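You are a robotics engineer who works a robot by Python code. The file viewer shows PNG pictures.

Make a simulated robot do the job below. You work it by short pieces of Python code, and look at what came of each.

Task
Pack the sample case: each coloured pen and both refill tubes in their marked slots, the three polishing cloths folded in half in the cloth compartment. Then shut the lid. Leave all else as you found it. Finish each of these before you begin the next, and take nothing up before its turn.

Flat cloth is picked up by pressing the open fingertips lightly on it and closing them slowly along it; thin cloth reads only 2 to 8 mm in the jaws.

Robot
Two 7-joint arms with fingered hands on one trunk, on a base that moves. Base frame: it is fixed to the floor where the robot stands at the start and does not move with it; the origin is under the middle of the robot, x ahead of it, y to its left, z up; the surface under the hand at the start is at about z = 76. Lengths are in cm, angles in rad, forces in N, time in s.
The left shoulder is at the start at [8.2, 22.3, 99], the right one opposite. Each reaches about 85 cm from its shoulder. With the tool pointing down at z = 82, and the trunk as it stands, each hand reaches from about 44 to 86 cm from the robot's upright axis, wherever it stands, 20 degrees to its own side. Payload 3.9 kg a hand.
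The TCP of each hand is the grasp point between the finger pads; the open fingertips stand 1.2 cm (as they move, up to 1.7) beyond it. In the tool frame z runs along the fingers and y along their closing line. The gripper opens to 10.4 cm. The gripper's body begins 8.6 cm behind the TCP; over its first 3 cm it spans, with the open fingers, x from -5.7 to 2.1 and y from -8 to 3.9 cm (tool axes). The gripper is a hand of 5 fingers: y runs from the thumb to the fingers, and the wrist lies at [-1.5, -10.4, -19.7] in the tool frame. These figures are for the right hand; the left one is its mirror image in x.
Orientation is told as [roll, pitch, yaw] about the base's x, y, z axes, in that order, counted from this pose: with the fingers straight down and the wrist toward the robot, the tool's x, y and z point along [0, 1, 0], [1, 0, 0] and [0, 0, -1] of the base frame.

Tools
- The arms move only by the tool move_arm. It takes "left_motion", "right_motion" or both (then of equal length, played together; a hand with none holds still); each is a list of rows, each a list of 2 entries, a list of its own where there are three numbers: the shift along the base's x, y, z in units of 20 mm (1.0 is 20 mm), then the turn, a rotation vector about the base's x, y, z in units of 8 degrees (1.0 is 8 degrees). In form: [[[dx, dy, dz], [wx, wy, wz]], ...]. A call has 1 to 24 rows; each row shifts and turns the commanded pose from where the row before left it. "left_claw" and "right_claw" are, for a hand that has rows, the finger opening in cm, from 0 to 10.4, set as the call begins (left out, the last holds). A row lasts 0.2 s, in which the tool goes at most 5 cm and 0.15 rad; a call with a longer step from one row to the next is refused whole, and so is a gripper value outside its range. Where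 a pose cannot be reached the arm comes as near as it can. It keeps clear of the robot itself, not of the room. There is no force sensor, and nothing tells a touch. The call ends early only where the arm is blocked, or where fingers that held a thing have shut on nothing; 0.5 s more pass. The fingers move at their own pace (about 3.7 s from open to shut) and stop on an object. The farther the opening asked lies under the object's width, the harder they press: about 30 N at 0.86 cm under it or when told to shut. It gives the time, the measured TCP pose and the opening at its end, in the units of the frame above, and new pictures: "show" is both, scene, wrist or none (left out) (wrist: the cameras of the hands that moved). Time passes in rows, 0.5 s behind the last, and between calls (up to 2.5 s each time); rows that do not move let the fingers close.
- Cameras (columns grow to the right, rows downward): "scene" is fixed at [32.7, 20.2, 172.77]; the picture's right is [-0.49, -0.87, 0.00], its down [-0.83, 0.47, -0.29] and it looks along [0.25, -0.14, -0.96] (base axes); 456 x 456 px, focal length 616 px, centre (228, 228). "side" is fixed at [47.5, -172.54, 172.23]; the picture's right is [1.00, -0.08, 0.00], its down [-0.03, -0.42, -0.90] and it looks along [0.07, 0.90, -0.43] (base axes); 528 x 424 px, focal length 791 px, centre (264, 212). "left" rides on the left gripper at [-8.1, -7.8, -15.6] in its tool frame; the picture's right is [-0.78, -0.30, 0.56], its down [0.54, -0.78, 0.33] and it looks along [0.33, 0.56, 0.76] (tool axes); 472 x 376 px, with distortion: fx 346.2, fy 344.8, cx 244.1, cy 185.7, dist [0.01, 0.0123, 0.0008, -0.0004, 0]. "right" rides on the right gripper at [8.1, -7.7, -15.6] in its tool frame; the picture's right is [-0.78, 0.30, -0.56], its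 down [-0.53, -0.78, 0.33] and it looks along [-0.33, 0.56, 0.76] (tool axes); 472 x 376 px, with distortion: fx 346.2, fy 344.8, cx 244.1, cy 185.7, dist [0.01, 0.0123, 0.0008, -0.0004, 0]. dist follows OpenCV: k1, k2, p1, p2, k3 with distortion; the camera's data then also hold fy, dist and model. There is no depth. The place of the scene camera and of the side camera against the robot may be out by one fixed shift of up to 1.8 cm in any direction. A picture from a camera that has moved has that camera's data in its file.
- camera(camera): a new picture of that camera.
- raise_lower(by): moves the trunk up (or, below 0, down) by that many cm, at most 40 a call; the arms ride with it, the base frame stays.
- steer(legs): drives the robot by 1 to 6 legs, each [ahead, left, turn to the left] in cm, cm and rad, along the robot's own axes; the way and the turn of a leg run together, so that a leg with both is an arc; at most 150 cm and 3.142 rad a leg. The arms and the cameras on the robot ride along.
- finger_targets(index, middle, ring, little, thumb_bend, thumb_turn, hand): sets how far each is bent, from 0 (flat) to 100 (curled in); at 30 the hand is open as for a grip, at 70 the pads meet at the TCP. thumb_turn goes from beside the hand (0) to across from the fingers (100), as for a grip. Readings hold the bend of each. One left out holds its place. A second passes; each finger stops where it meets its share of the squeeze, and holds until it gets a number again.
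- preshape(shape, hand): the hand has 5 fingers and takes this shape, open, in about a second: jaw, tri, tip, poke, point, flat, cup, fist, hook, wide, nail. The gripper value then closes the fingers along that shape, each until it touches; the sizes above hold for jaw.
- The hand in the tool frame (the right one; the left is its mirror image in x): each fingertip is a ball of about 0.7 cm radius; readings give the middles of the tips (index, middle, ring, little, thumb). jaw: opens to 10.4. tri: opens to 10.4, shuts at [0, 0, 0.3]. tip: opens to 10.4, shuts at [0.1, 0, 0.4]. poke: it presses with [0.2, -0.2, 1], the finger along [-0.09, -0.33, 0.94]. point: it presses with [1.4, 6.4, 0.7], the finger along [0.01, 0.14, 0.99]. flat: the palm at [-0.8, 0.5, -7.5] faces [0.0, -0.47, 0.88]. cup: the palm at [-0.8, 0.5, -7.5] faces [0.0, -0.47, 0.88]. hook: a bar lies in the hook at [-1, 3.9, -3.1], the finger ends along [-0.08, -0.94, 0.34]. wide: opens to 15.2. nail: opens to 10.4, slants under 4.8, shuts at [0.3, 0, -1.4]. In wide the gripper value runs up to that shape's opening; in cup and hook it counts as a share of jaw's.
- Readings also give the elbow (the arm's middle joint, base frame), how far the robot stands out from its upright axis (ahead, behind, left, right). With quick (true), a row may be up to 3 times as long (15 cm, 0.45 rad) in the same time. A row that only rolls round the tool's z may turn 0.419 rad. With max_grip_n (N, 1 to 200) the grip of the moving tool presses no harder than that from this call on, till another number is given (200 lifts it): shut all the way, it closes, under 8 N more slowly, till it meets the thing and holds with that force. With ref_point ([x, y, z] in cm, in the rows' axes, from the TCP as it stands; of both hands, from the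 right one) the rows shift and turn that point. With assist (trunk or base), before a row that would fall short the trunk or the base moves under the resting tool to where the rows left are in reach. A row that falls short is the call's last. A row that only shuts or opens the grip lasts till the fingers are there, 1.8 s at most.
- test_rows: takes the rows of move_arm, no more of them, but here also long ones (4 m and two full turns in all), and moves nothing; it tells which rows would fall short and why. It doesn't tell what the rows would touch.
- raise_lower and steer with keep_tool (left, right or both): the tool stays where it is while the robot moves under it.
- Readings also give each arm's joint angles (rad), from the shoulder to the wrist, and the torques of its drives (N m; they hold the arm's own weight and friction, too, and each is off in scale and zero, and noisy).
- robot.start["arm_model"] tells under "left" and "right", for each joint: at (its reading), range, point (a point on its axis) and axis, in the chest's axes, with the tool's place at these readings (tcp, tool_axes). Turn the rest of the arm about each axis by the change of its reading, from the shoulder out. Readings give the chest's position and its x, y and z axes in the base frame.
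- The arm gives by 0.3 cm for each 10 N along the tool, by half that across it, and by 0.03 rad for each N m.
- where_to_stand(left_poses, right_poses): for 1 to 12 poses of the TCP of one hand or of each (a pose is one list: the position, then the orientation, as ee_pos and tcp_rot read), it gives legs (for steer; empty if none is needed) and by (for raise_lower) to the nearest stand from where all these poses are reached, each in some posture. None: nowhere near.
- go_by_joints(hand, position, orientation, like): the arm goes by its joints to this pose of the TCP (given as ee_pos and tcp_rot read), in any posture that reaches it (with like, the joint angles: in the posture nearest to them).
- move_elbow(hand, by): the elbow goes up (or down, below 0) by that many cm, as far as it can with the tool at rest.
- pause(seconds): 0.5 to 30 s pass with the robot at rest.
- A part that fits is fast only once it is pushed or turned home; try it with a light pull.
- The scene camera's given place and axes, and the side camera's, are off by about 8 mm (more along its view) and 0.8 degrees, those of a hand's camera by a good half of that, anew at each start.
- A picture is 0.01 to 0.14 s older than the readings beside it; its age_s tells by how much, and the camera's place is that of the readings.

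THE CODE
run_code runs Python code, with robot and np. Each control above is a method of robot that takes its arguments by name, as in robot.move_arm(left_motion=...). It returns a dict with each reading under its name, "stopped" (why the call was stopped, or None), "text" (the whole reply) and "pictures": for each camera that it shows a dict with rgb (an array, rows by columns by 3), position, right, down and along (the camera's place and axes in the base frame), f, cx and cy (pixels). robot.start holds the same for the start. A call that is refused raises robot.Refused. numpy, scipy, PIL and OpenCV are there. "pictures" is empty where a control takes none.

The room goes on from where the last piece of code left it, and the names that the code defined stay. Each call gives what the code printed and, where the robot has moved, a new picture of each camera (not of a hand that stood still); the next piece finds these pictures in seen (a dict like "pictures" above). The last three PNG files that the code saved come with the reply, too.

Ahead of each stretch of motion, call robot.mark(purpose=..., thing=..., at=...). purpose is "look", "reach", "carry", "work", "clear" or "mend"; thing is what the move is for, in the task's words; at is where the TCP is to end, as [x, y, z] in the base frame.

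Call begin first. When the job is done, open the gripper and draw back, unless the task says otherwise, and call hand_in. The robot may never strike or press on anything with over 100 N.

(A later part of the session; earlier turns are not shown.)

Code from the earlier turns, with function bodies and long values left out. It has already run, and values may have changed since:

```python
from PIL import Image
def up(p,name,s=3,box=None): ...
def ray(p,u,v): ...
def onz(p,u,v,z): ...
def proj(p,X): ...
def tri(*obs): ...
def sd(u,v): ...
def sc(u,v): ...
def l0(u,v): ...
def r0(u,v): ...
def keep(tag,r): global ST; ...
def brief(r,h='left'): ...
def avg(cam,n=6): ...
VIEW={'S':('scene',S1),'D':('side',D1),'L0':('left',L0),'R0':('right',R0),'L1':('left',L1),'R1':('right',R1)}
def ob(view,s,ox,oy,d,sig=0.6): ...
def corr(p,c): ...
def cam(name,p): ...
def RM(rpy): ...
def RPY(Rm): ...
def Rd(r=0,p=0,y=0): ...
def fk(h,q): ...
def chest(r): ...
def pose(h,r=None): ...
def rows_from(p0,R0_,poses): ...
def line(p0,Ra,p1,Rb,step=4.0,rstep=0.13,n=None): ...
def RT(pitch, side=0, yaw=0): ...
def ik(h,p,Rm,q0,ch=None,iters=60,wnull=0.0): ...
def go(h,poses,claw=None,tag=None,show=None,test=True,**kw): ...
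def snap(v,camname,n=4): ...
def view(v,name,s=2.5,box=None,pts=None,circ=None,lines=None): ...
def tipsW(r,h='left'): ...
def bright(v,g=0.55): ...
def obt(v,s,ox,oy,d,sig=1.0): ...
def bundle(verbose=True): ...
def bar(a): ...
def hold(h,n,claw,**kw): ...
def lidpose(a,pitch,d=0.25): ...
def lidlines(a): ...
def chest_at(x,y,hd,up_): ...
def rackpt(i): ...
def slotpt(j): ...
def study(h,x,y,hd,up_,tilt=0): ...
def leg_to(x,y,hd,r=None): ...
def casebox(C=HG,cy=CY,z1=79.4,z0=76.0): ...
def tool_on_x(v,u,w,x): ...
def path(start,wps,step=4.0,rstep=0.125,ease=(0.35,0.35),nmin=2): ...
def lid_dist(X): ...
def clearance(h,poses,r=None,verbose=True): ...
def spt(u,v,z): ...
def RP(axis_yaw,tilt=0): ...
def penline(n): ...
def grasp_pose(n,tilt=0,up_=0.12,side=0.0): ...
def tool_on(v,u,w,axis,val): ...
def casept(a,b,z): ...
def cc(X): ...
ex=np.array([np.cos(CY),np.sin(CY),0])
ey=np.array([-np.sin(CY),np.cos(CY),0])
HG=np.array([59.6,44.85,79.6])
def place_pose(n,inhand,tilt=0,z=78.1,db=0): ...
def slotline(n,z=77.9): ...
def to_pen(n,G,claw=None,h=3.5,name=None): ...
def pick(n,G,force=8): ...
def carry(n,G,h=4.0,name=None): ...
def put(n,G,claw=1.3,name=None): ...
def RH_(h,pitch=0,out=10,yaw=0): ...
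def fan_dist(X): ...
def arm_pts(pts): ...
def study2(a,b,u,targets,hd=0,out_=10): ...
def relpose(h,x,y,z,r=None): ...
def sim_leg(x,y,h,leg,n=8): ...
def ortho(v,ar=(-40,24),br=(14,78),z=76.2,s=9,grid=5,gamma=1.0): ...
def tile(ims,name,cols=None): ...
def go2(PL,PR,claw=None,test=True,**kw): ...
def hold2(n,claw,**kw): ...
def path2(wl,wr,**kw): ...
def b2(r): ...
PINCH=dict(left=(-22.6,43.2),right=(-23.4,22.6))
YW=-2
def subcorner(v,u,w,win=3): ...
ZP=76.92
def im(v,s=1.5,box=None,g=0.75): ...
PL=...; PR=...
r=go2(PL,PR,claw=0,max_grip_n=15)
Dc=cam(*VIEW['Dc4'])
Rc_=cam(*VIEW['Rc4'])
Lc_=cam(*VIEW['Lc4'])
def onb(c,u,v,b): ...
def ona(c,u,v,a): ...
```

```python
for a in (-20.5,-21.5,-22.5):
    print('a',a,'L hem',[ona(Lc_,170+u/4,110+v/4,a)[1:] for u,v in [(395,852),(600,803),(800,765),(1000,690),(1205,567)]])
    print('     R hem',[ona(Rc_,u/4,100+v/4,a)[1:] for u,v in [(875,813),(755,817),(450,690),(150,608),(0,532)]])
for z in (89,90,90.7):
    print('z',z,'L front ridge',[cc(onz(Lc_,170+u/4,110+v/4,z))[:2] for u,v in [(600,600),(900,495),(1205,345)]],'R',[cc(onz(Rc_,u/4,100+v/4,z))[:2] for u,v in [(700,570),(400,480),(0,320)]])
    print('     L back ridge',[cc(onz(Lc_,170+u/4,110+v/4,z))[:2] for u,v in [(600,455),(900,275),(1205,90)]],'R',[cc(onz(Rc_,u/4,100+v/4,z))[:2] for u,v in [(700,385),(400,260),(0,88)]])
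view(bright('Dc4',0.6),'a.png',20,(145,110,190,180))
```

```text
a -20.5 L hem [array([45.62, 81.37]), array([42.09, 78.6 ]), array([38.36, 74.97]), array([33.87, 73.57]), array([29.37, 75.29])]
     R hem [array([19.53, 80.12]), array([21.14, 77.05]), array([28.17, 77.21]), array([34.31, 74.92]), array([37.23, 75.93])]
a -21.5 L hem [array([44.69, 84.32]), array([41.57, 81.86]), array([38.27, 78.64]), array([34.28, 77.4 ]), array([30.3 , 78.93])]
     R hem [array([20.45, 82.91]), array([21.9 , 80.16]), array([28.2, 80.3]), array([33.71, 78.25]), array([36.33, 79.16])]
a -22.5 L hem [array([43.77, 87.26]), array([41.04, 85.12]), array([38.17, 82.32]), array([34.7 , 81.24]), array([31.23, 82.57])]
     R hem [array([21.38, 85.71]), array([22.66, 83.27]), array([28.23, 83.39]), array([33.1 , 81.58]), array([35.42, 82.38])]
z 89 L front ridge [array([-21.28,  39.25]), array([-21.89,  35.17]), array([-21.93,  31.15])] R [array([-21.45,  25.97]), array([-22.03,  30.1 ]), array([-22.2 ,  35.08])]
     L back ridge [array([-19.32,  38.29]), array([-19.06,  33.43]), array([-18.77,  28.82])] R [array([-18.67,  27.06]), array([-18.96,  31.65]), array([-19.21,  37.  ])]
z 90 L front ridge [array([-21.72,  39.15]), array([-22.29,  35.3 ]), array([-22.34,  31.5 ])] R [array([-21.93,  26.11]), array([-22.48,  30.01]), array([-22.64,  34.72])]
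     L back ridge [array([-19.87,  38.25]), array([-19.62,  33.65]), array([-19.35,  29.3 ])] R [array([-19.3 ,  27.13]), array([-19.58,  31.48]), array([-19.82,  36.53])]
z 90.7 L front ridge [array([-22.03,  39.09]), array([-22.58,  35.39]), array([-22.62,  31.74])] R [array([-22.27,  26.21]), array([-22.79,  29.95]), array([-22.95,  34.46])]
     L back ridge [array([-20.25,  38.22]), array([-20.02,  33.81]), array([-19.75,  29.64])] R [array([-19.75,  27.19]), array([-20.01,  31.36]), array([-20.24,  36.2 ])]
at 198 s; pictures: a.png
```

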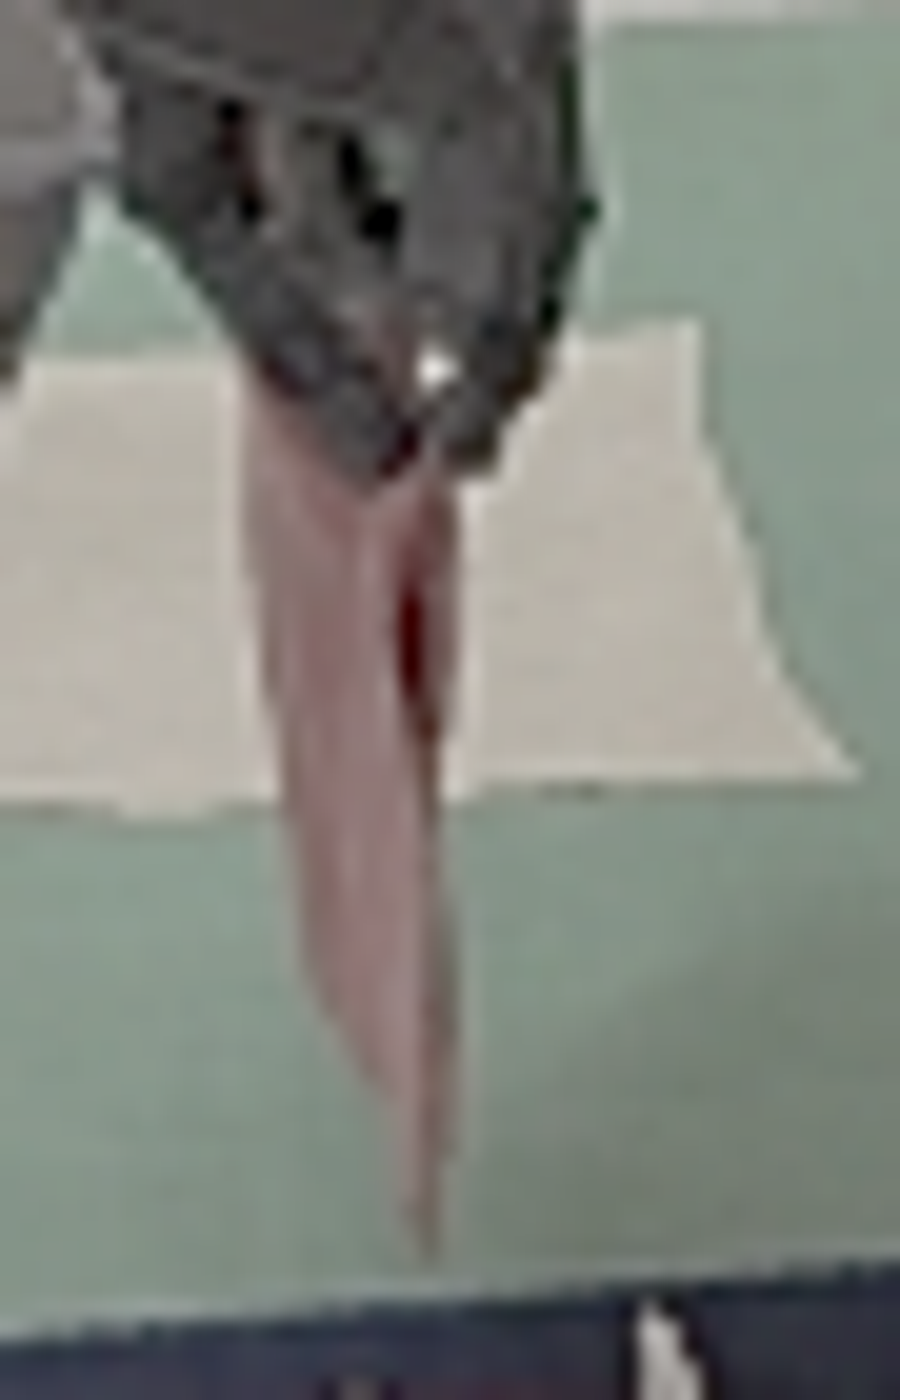

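```python
def pinch_off(h):
    t=np.array(ST[h+'_fingertips']); return (t[0]+t[4])/2
OFF={h:pinch_off(h) for h in ('left','right')}
pw={h:pose(h)[0]+pose(h)[1]@OFF[h] for h in OFF}; SEP=np.linalg.norm(pw['left']-pw['right']); print(OFF,SEP,[cc(x) for x in pw.values()])
def pair(a,b,z,pitch=0,yaw=0,sep=None,outs=(10,10)):
    """poses that put the two pinch points at (a, b +- sep/2, z)"""
    sep=sep or SEP; o=[]; y=np.radians(yaw)
    for (h,s),ou in zip((('left',1),('right',-1)),outs):
        Rm=RH_(h,pitch,ou,yaw); o.append((casept(a-s*sep/2*np.sin(y),b+s*sep/2*np.cos(y),z)-Rm@OFF[h],Rm))
    return o
def run_pairs(ws,claw=None,check=True,kw2={},**kw):
    PL,PR=path2([w[0] for w in ws],[w[1] for w in ws],**kw)
    if check: clearance('left',PL); clearance('right',PR)
    return go2(PL,PR,claw=claw,**kw2)
robot.mark(purpose='carry',thing='the red polishing cloth',at=list(pair(-13.7,-0.3,78.1,-12)[0][0]))
ws=[pair(-19,29,94.2,-7,0),pair(-10,6,94.5,-12),pair(-3.2,-0.3,93.2,-15),pair(-2.3,-0.3,90.3,-15)]
r=run_pairs(ws,step=2.8,ease=(0.25,0.15)); b2(r)
snap('Lc5','left');snap('Rc5','right');snap('Dc5','side');snap('Sc5','scene')
tile([im(v) for v in ('Lc5','Rc5')],'a.png',2); view('Dc5','b.png',7,(130,90,290,245))
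```

```text
{'left': array([-0.18, -0.71,  0.35]), 'right': array([0.09, 0.57, 0.17])} 20.10926414237119 [array([-20.68,  42.91,  90.92]), array([-20.35,  22.81,  91.28])]
rows 18 min arm-lid 0.2 at 17 tcp-lid 3.4 lowest arm z 101.1 ik err 0.01
rows 18 min arm-lid 1.3 at 17 tcp-lid 4.5 lowest arm z 100.6 ik err 0.01
left [-1.68  9.82 90.7 ] [-0.176, -0.262, 0.155] w 0.0 tips [-0.35, -0.02, 0.36] [-0.02, -1.4, 0.35] elbow [-28.62  42.79 110.2 ]
right [ -2.92 -10.43  90.31] [0.176, -0.262, 0.154] w 0.88 tips [0.07, 1.24, 0.29] [0.11, -0.1, 0.05] elbow [-45.96 -25.24 113.  ]
t 202.9 fan 13.5 chest z 118.98
at 203 s; pictures: scene, right, left, side, a.png, b.png
```

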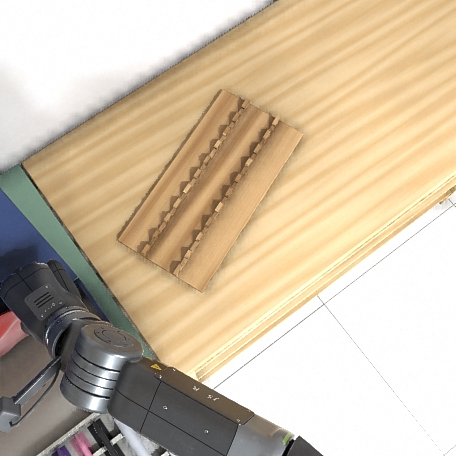

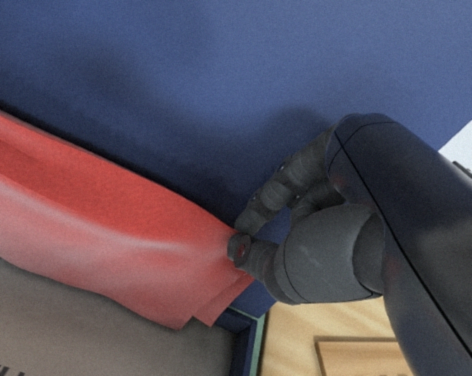

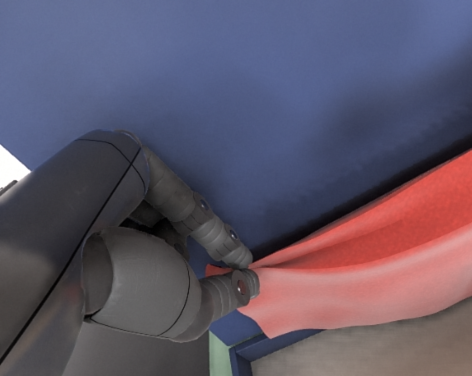

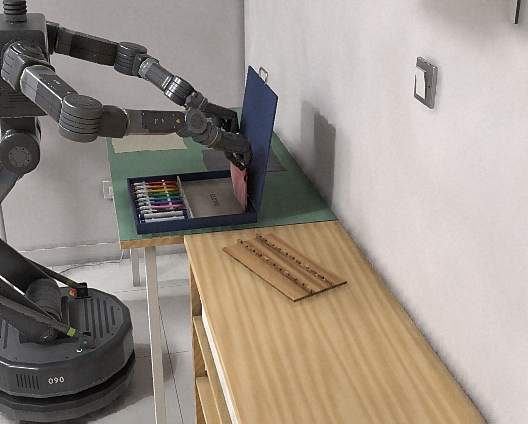

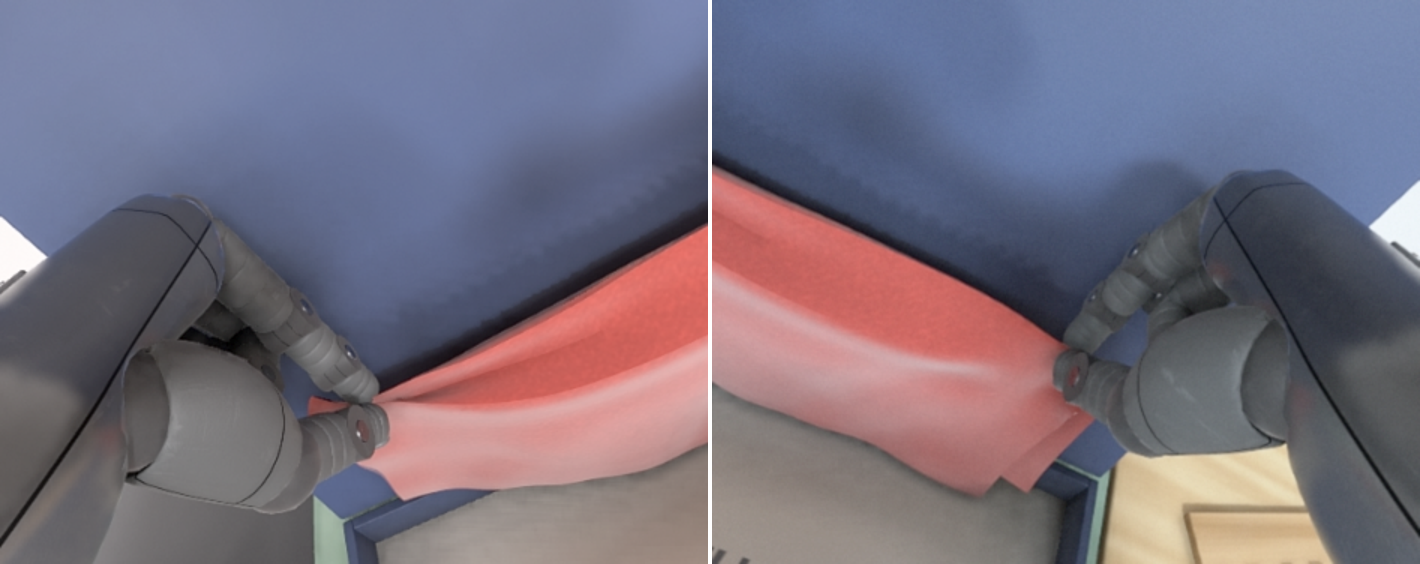

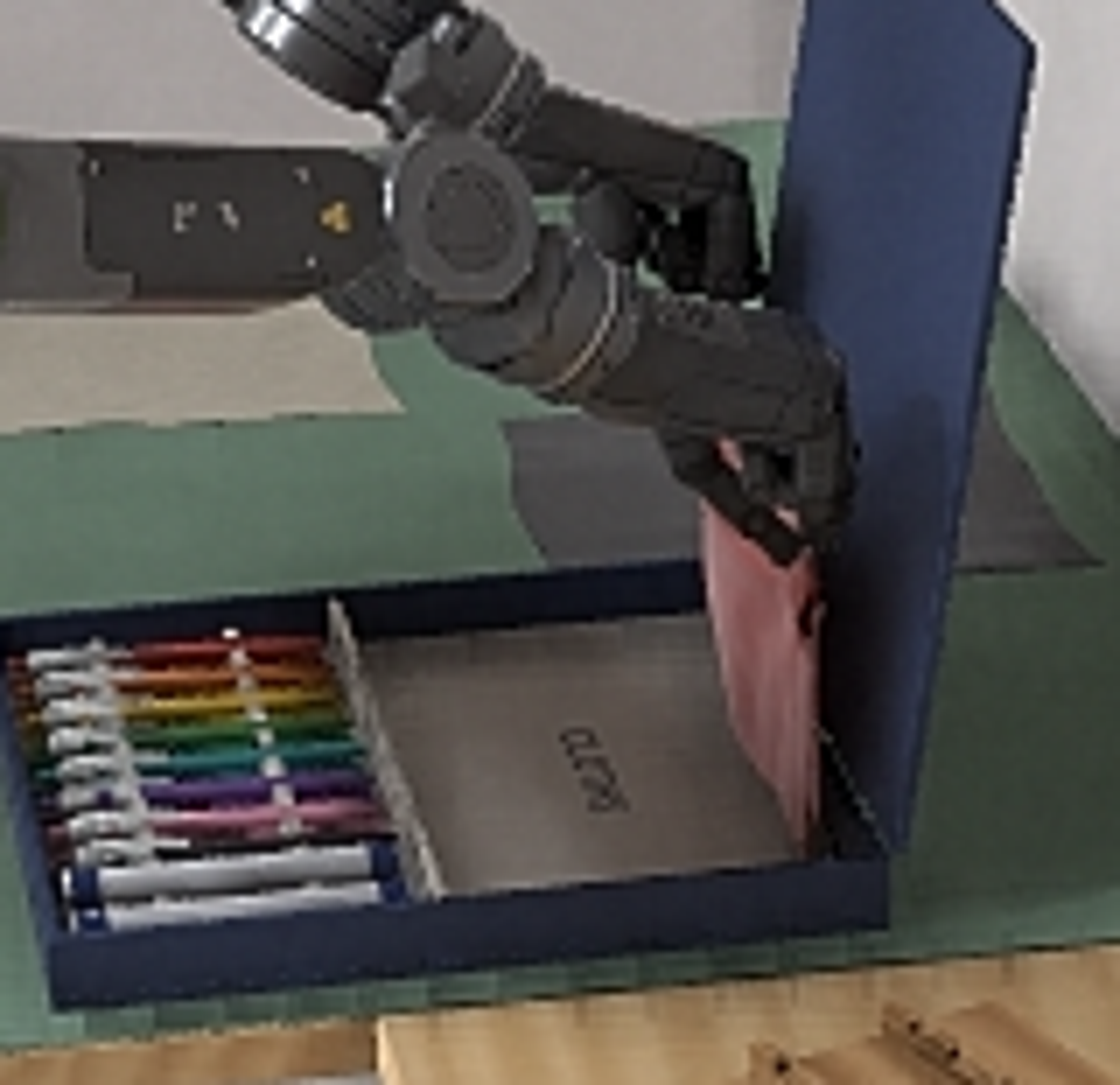

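```python
ws=[pair(-3.0,-0.3,89,-15),pair(-4.6,-0.3,86.6,-15),pair(-7.5,-0.3,83.6,-15),pair(-11,-0.3,80.7,-14),pair(-13.9,-0.3,78.1,-13)]
r=run_pairs(ws,step=1.4,ease=(0.5,0.3)); b2(r)
snap('Lc6','left');snap('Rc6','right');snap('Dc6','side')
tile([im(v) for v in ('Lc6','Rc6')],'a.png',2); view('Dc6','b.png',8,(130,130,280,245))
tile([ortho(v,(-22,3),(-19,19),77.1,18,gamma=0.7) for v in ('Lc6','Rc6')],'c.png',2)
```

```text
rows 14 min arm-lid 0.4 at 0 tcp-lid 3.7 lowest arm z 89.4 ik err 0.02
rows 14 min arm-lid 1.6 at 0 tcp-lid 4.8 lowest arm z 88.9 ik err 0.01
left [-13.29  10.13  78.65] [-0.174, -0.232, 0.155] w 0.0 tips [-0.31, -0.07, 0.31] [-0.02, -1.4, 0.35] elbow [-32.88  44.68 100.3 ]
right [-14.48 -10.42  78.07] [0.181, -0.232, 0.154] w 0.88 tips [0.07, 1.24, 0.29] [0.11, -0.1, 0.05] elbow [-52.75 -26.61 109.6 ]
t 207.5 fan 13.5 chest z 118.96
at 208 s; pictures: scene, right, left, side, a.png, b.png, c.png
```

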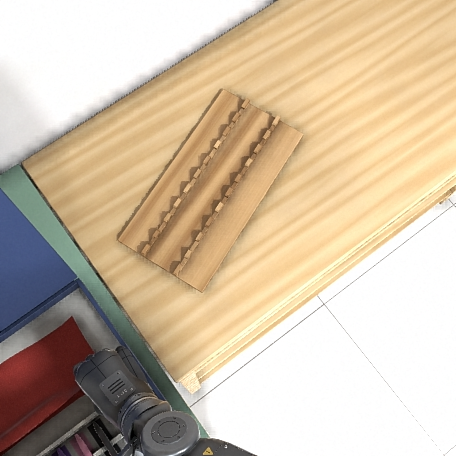

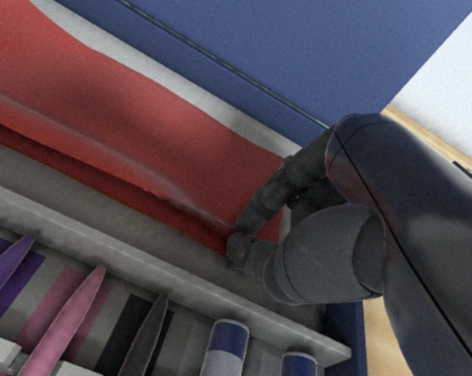

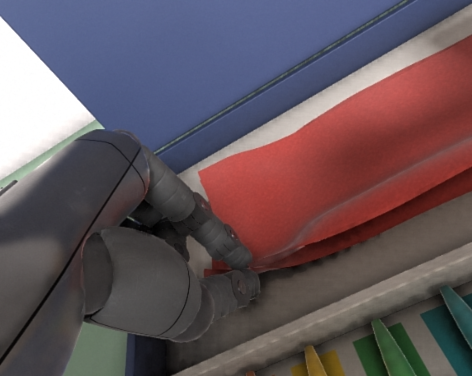

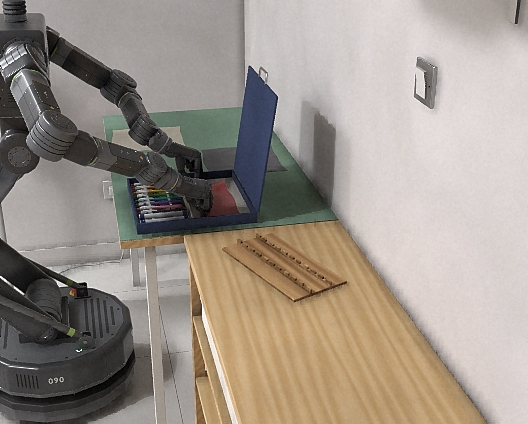

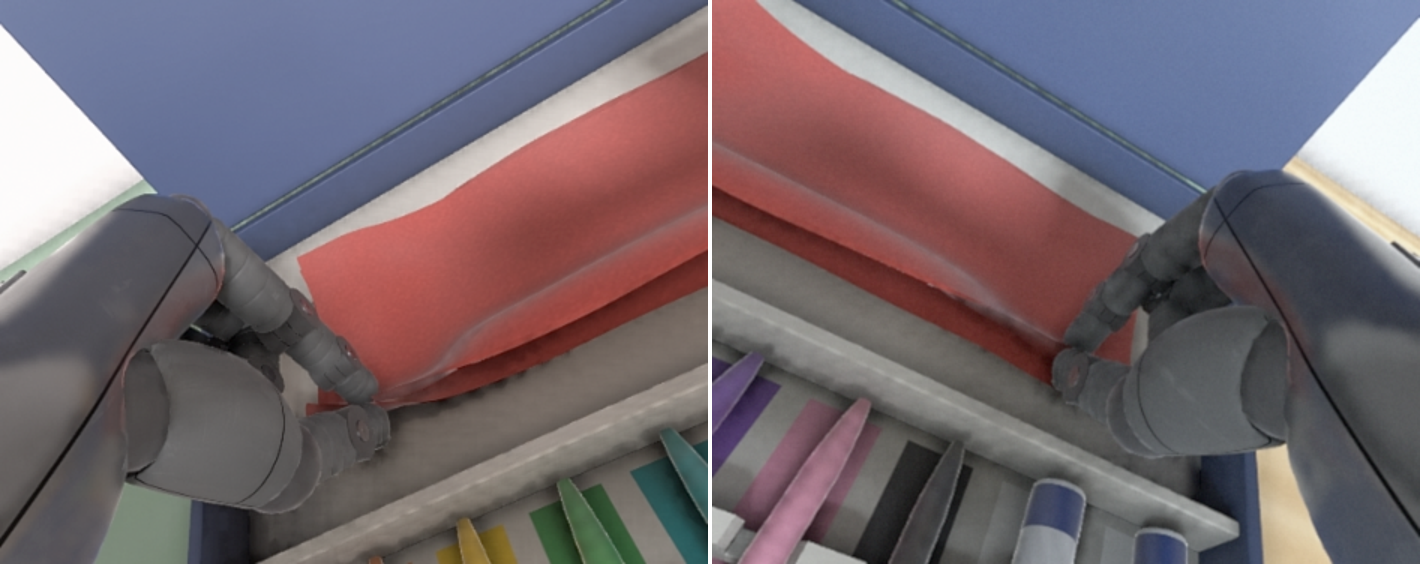

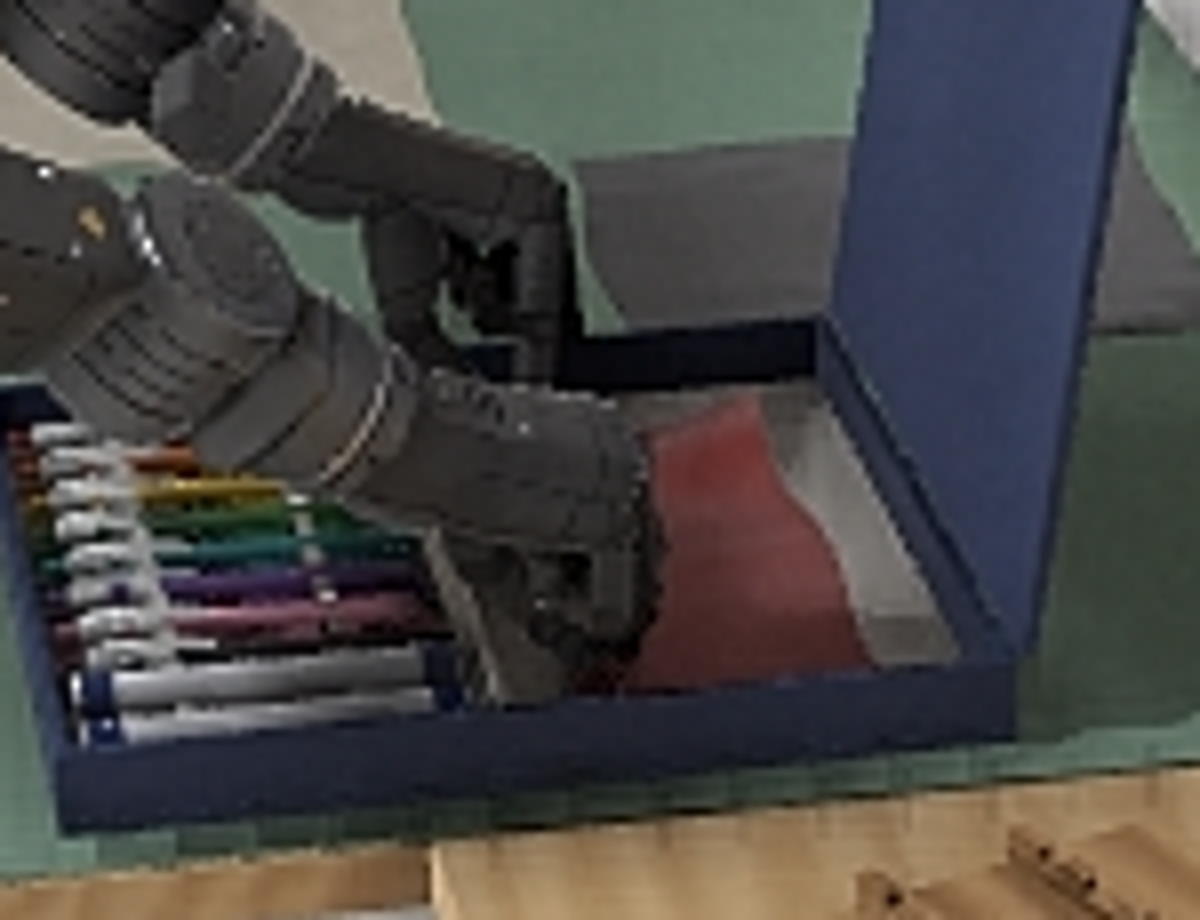

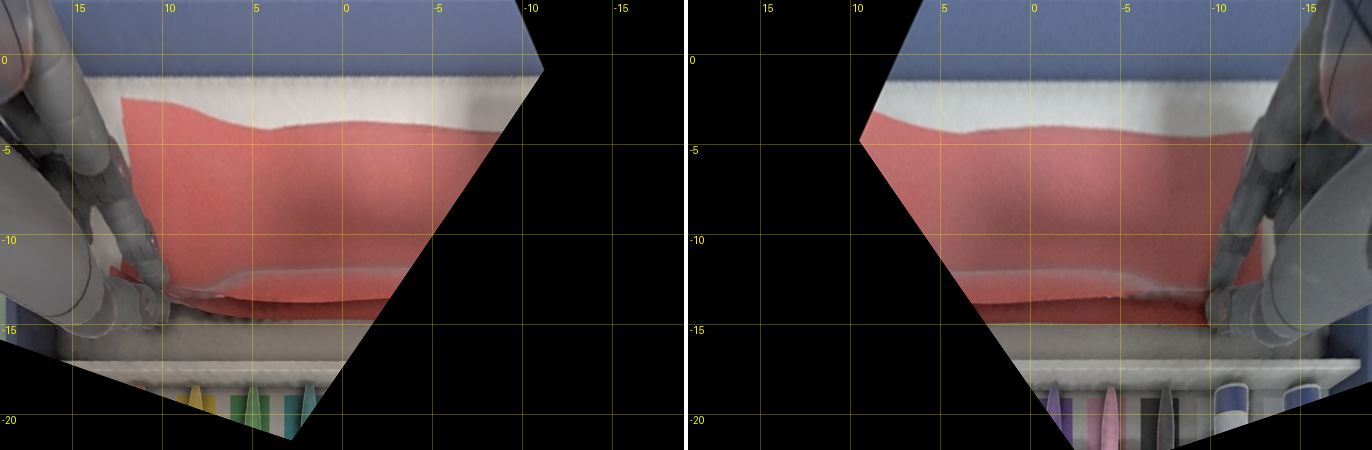

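```python
robot.mark(purpose='clear',thing='the red polishing cloth',at=list(casept(-17,11,88)))
pl,pr=pose('left'),pose('right')
mv=lambda P,da,db,dz:(P[0]+da*ex+db*ey+[0,0,dz],P[1])
steps=[(0,0,0),(0,0,0.05),(0,0,0.2),(0,0,0.5),(-0.1,0,1.1),(-0.3,0,2.2),(-0.8,0,3.8),(-1.6,0,6),(-2.6,0,8),(-3.2,0,9.3),(-3.5,0,10)]
r=go2([mv(pl,*s) for s in steps],[mv(pr,*s) for s in steps],claw=3.0); b2(r)
snap('Lc7','left');snap('Rc7','right');snap('Dc7','side');snap('Sc7','scene')
tile([im(v) for v in ('Lc7','Rc7')],'a.png',2); view('Dc7','b.png',8,(130,130,280,245))
tile([ortho(v,(-22,3),(-19,19),77.1,18,gamma=0.7) for v in ('Lc7','Rc7','Sc7','Dc7')],'c.png',2)
```

```text
left [-16.72  10.18  88.64] [-0.173, -0.232, 0.155] w 3.15 tips [-0.11, 2.28, 0.31] [-0.02, -2.4, 0.31] elbow [-30.92  45.58 103.5 ]
right [-18.02 -10.55  88.11] [0.176, -0.229, 0.152] w 3.11 tips [0.01, 2.16, 0.4] [-0.03, -2.3, 0.25] elbow [-56.79 -28.51 117.1 ]
t 211.0 fan 13.5 chest z 119.04
at 211 s; pictures: scene, right, left, side, a.png, b.png, c.png
```

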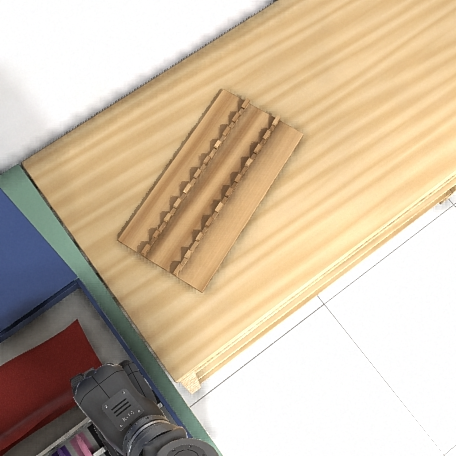

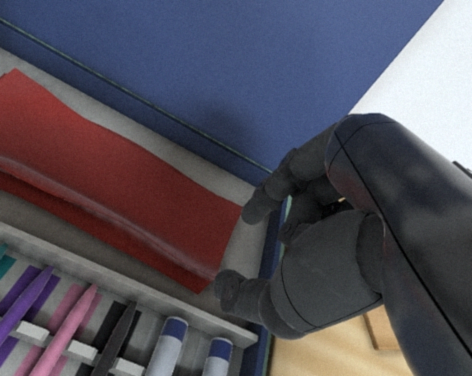

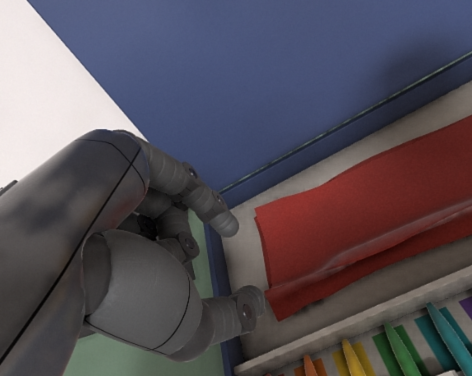

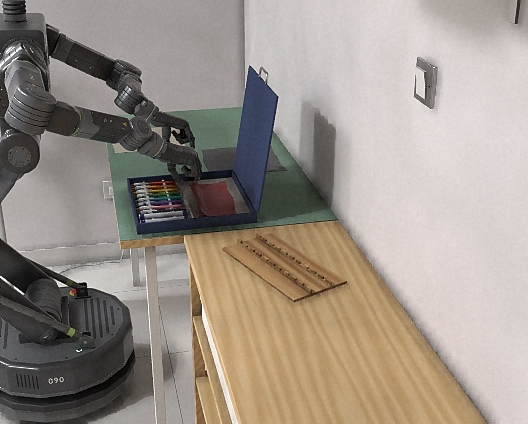

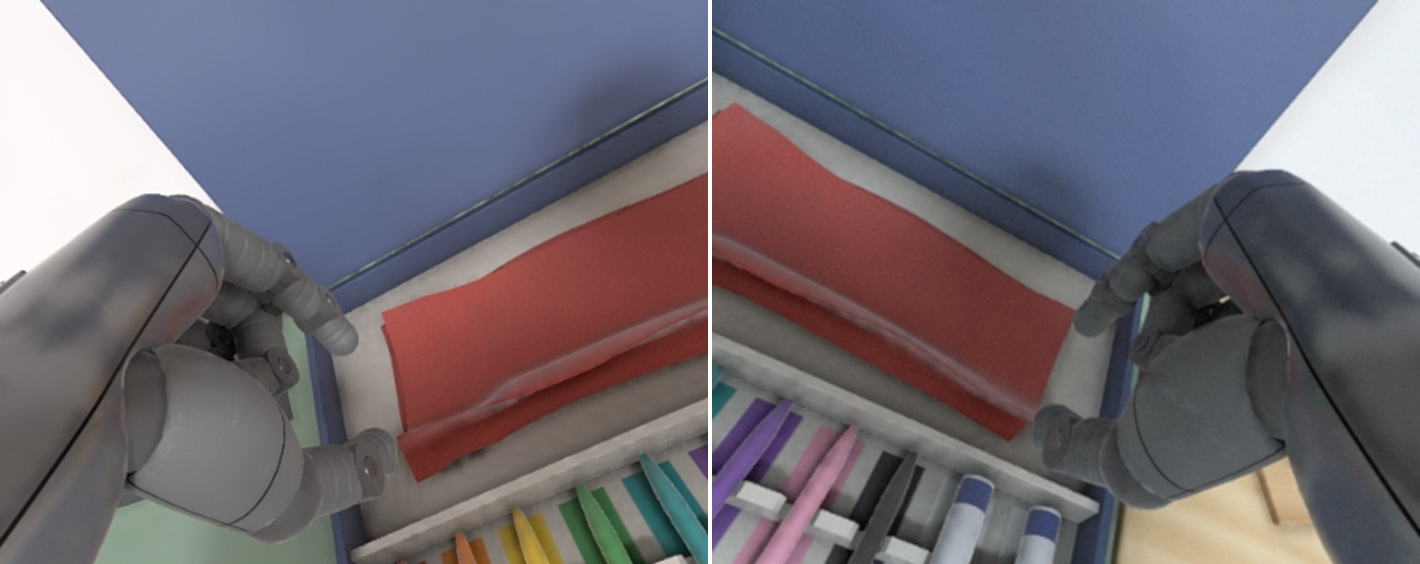

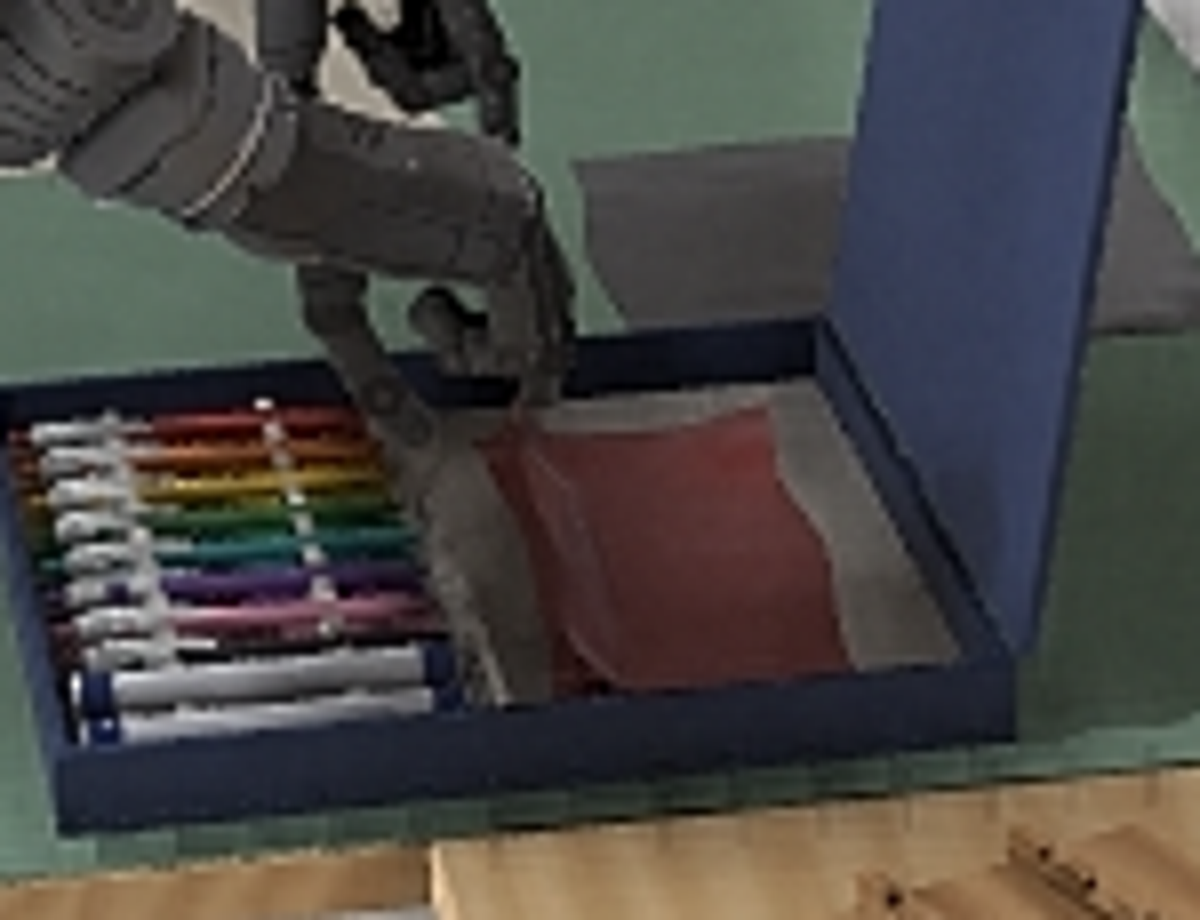

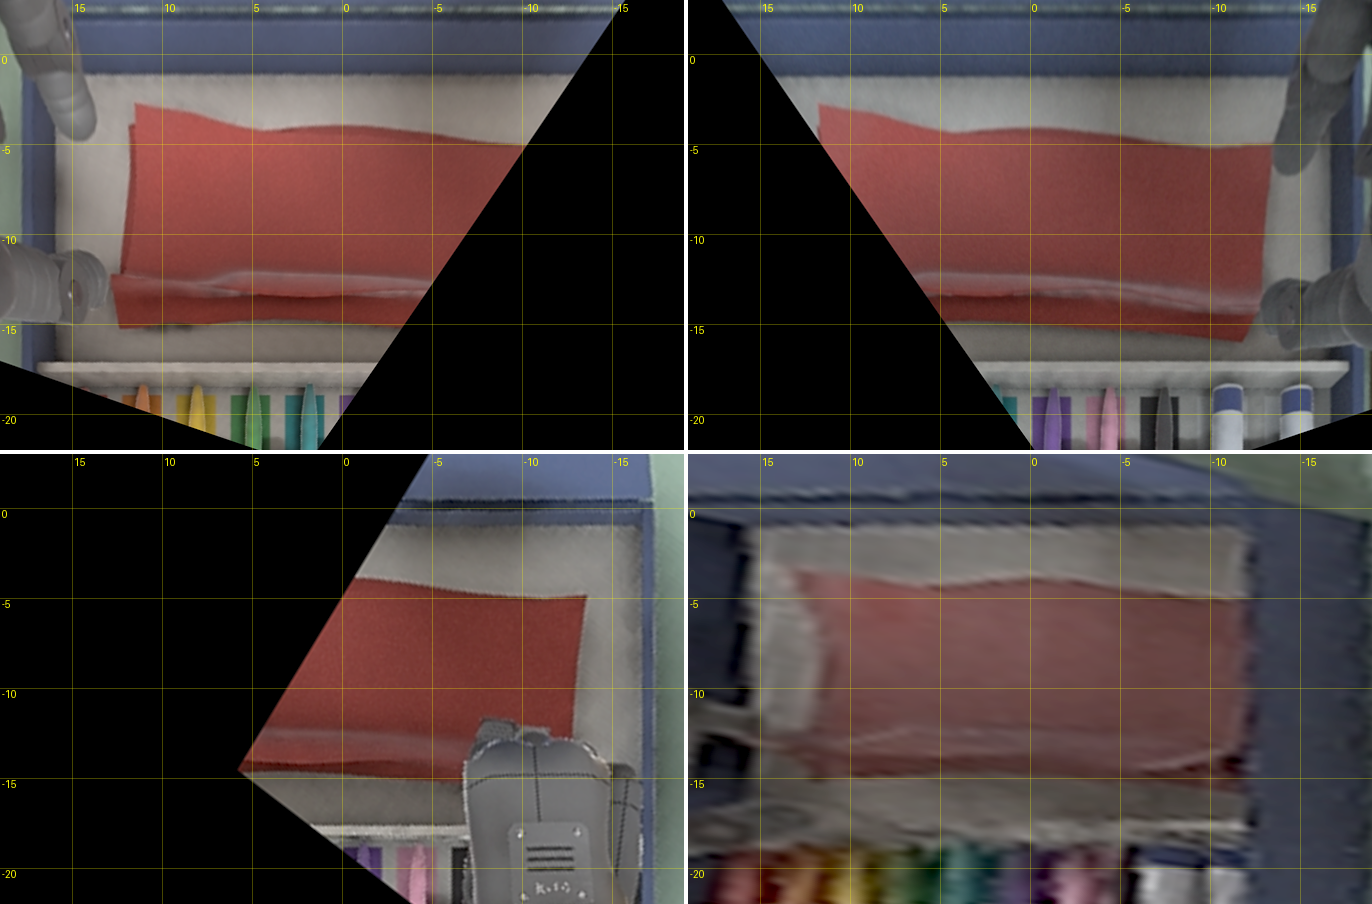

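```python
view(bright('Lc7',0.55),'a.png',5,(230,110,472,340)); view(bright('Rc7',0.55),'b.png',5,(0,60,260,310)); view(bright('Dc7',0.55),'c.png',20,(180,172,245,222))
```

```text
at 211 s; pictures: a.png, b.png, c.png
```

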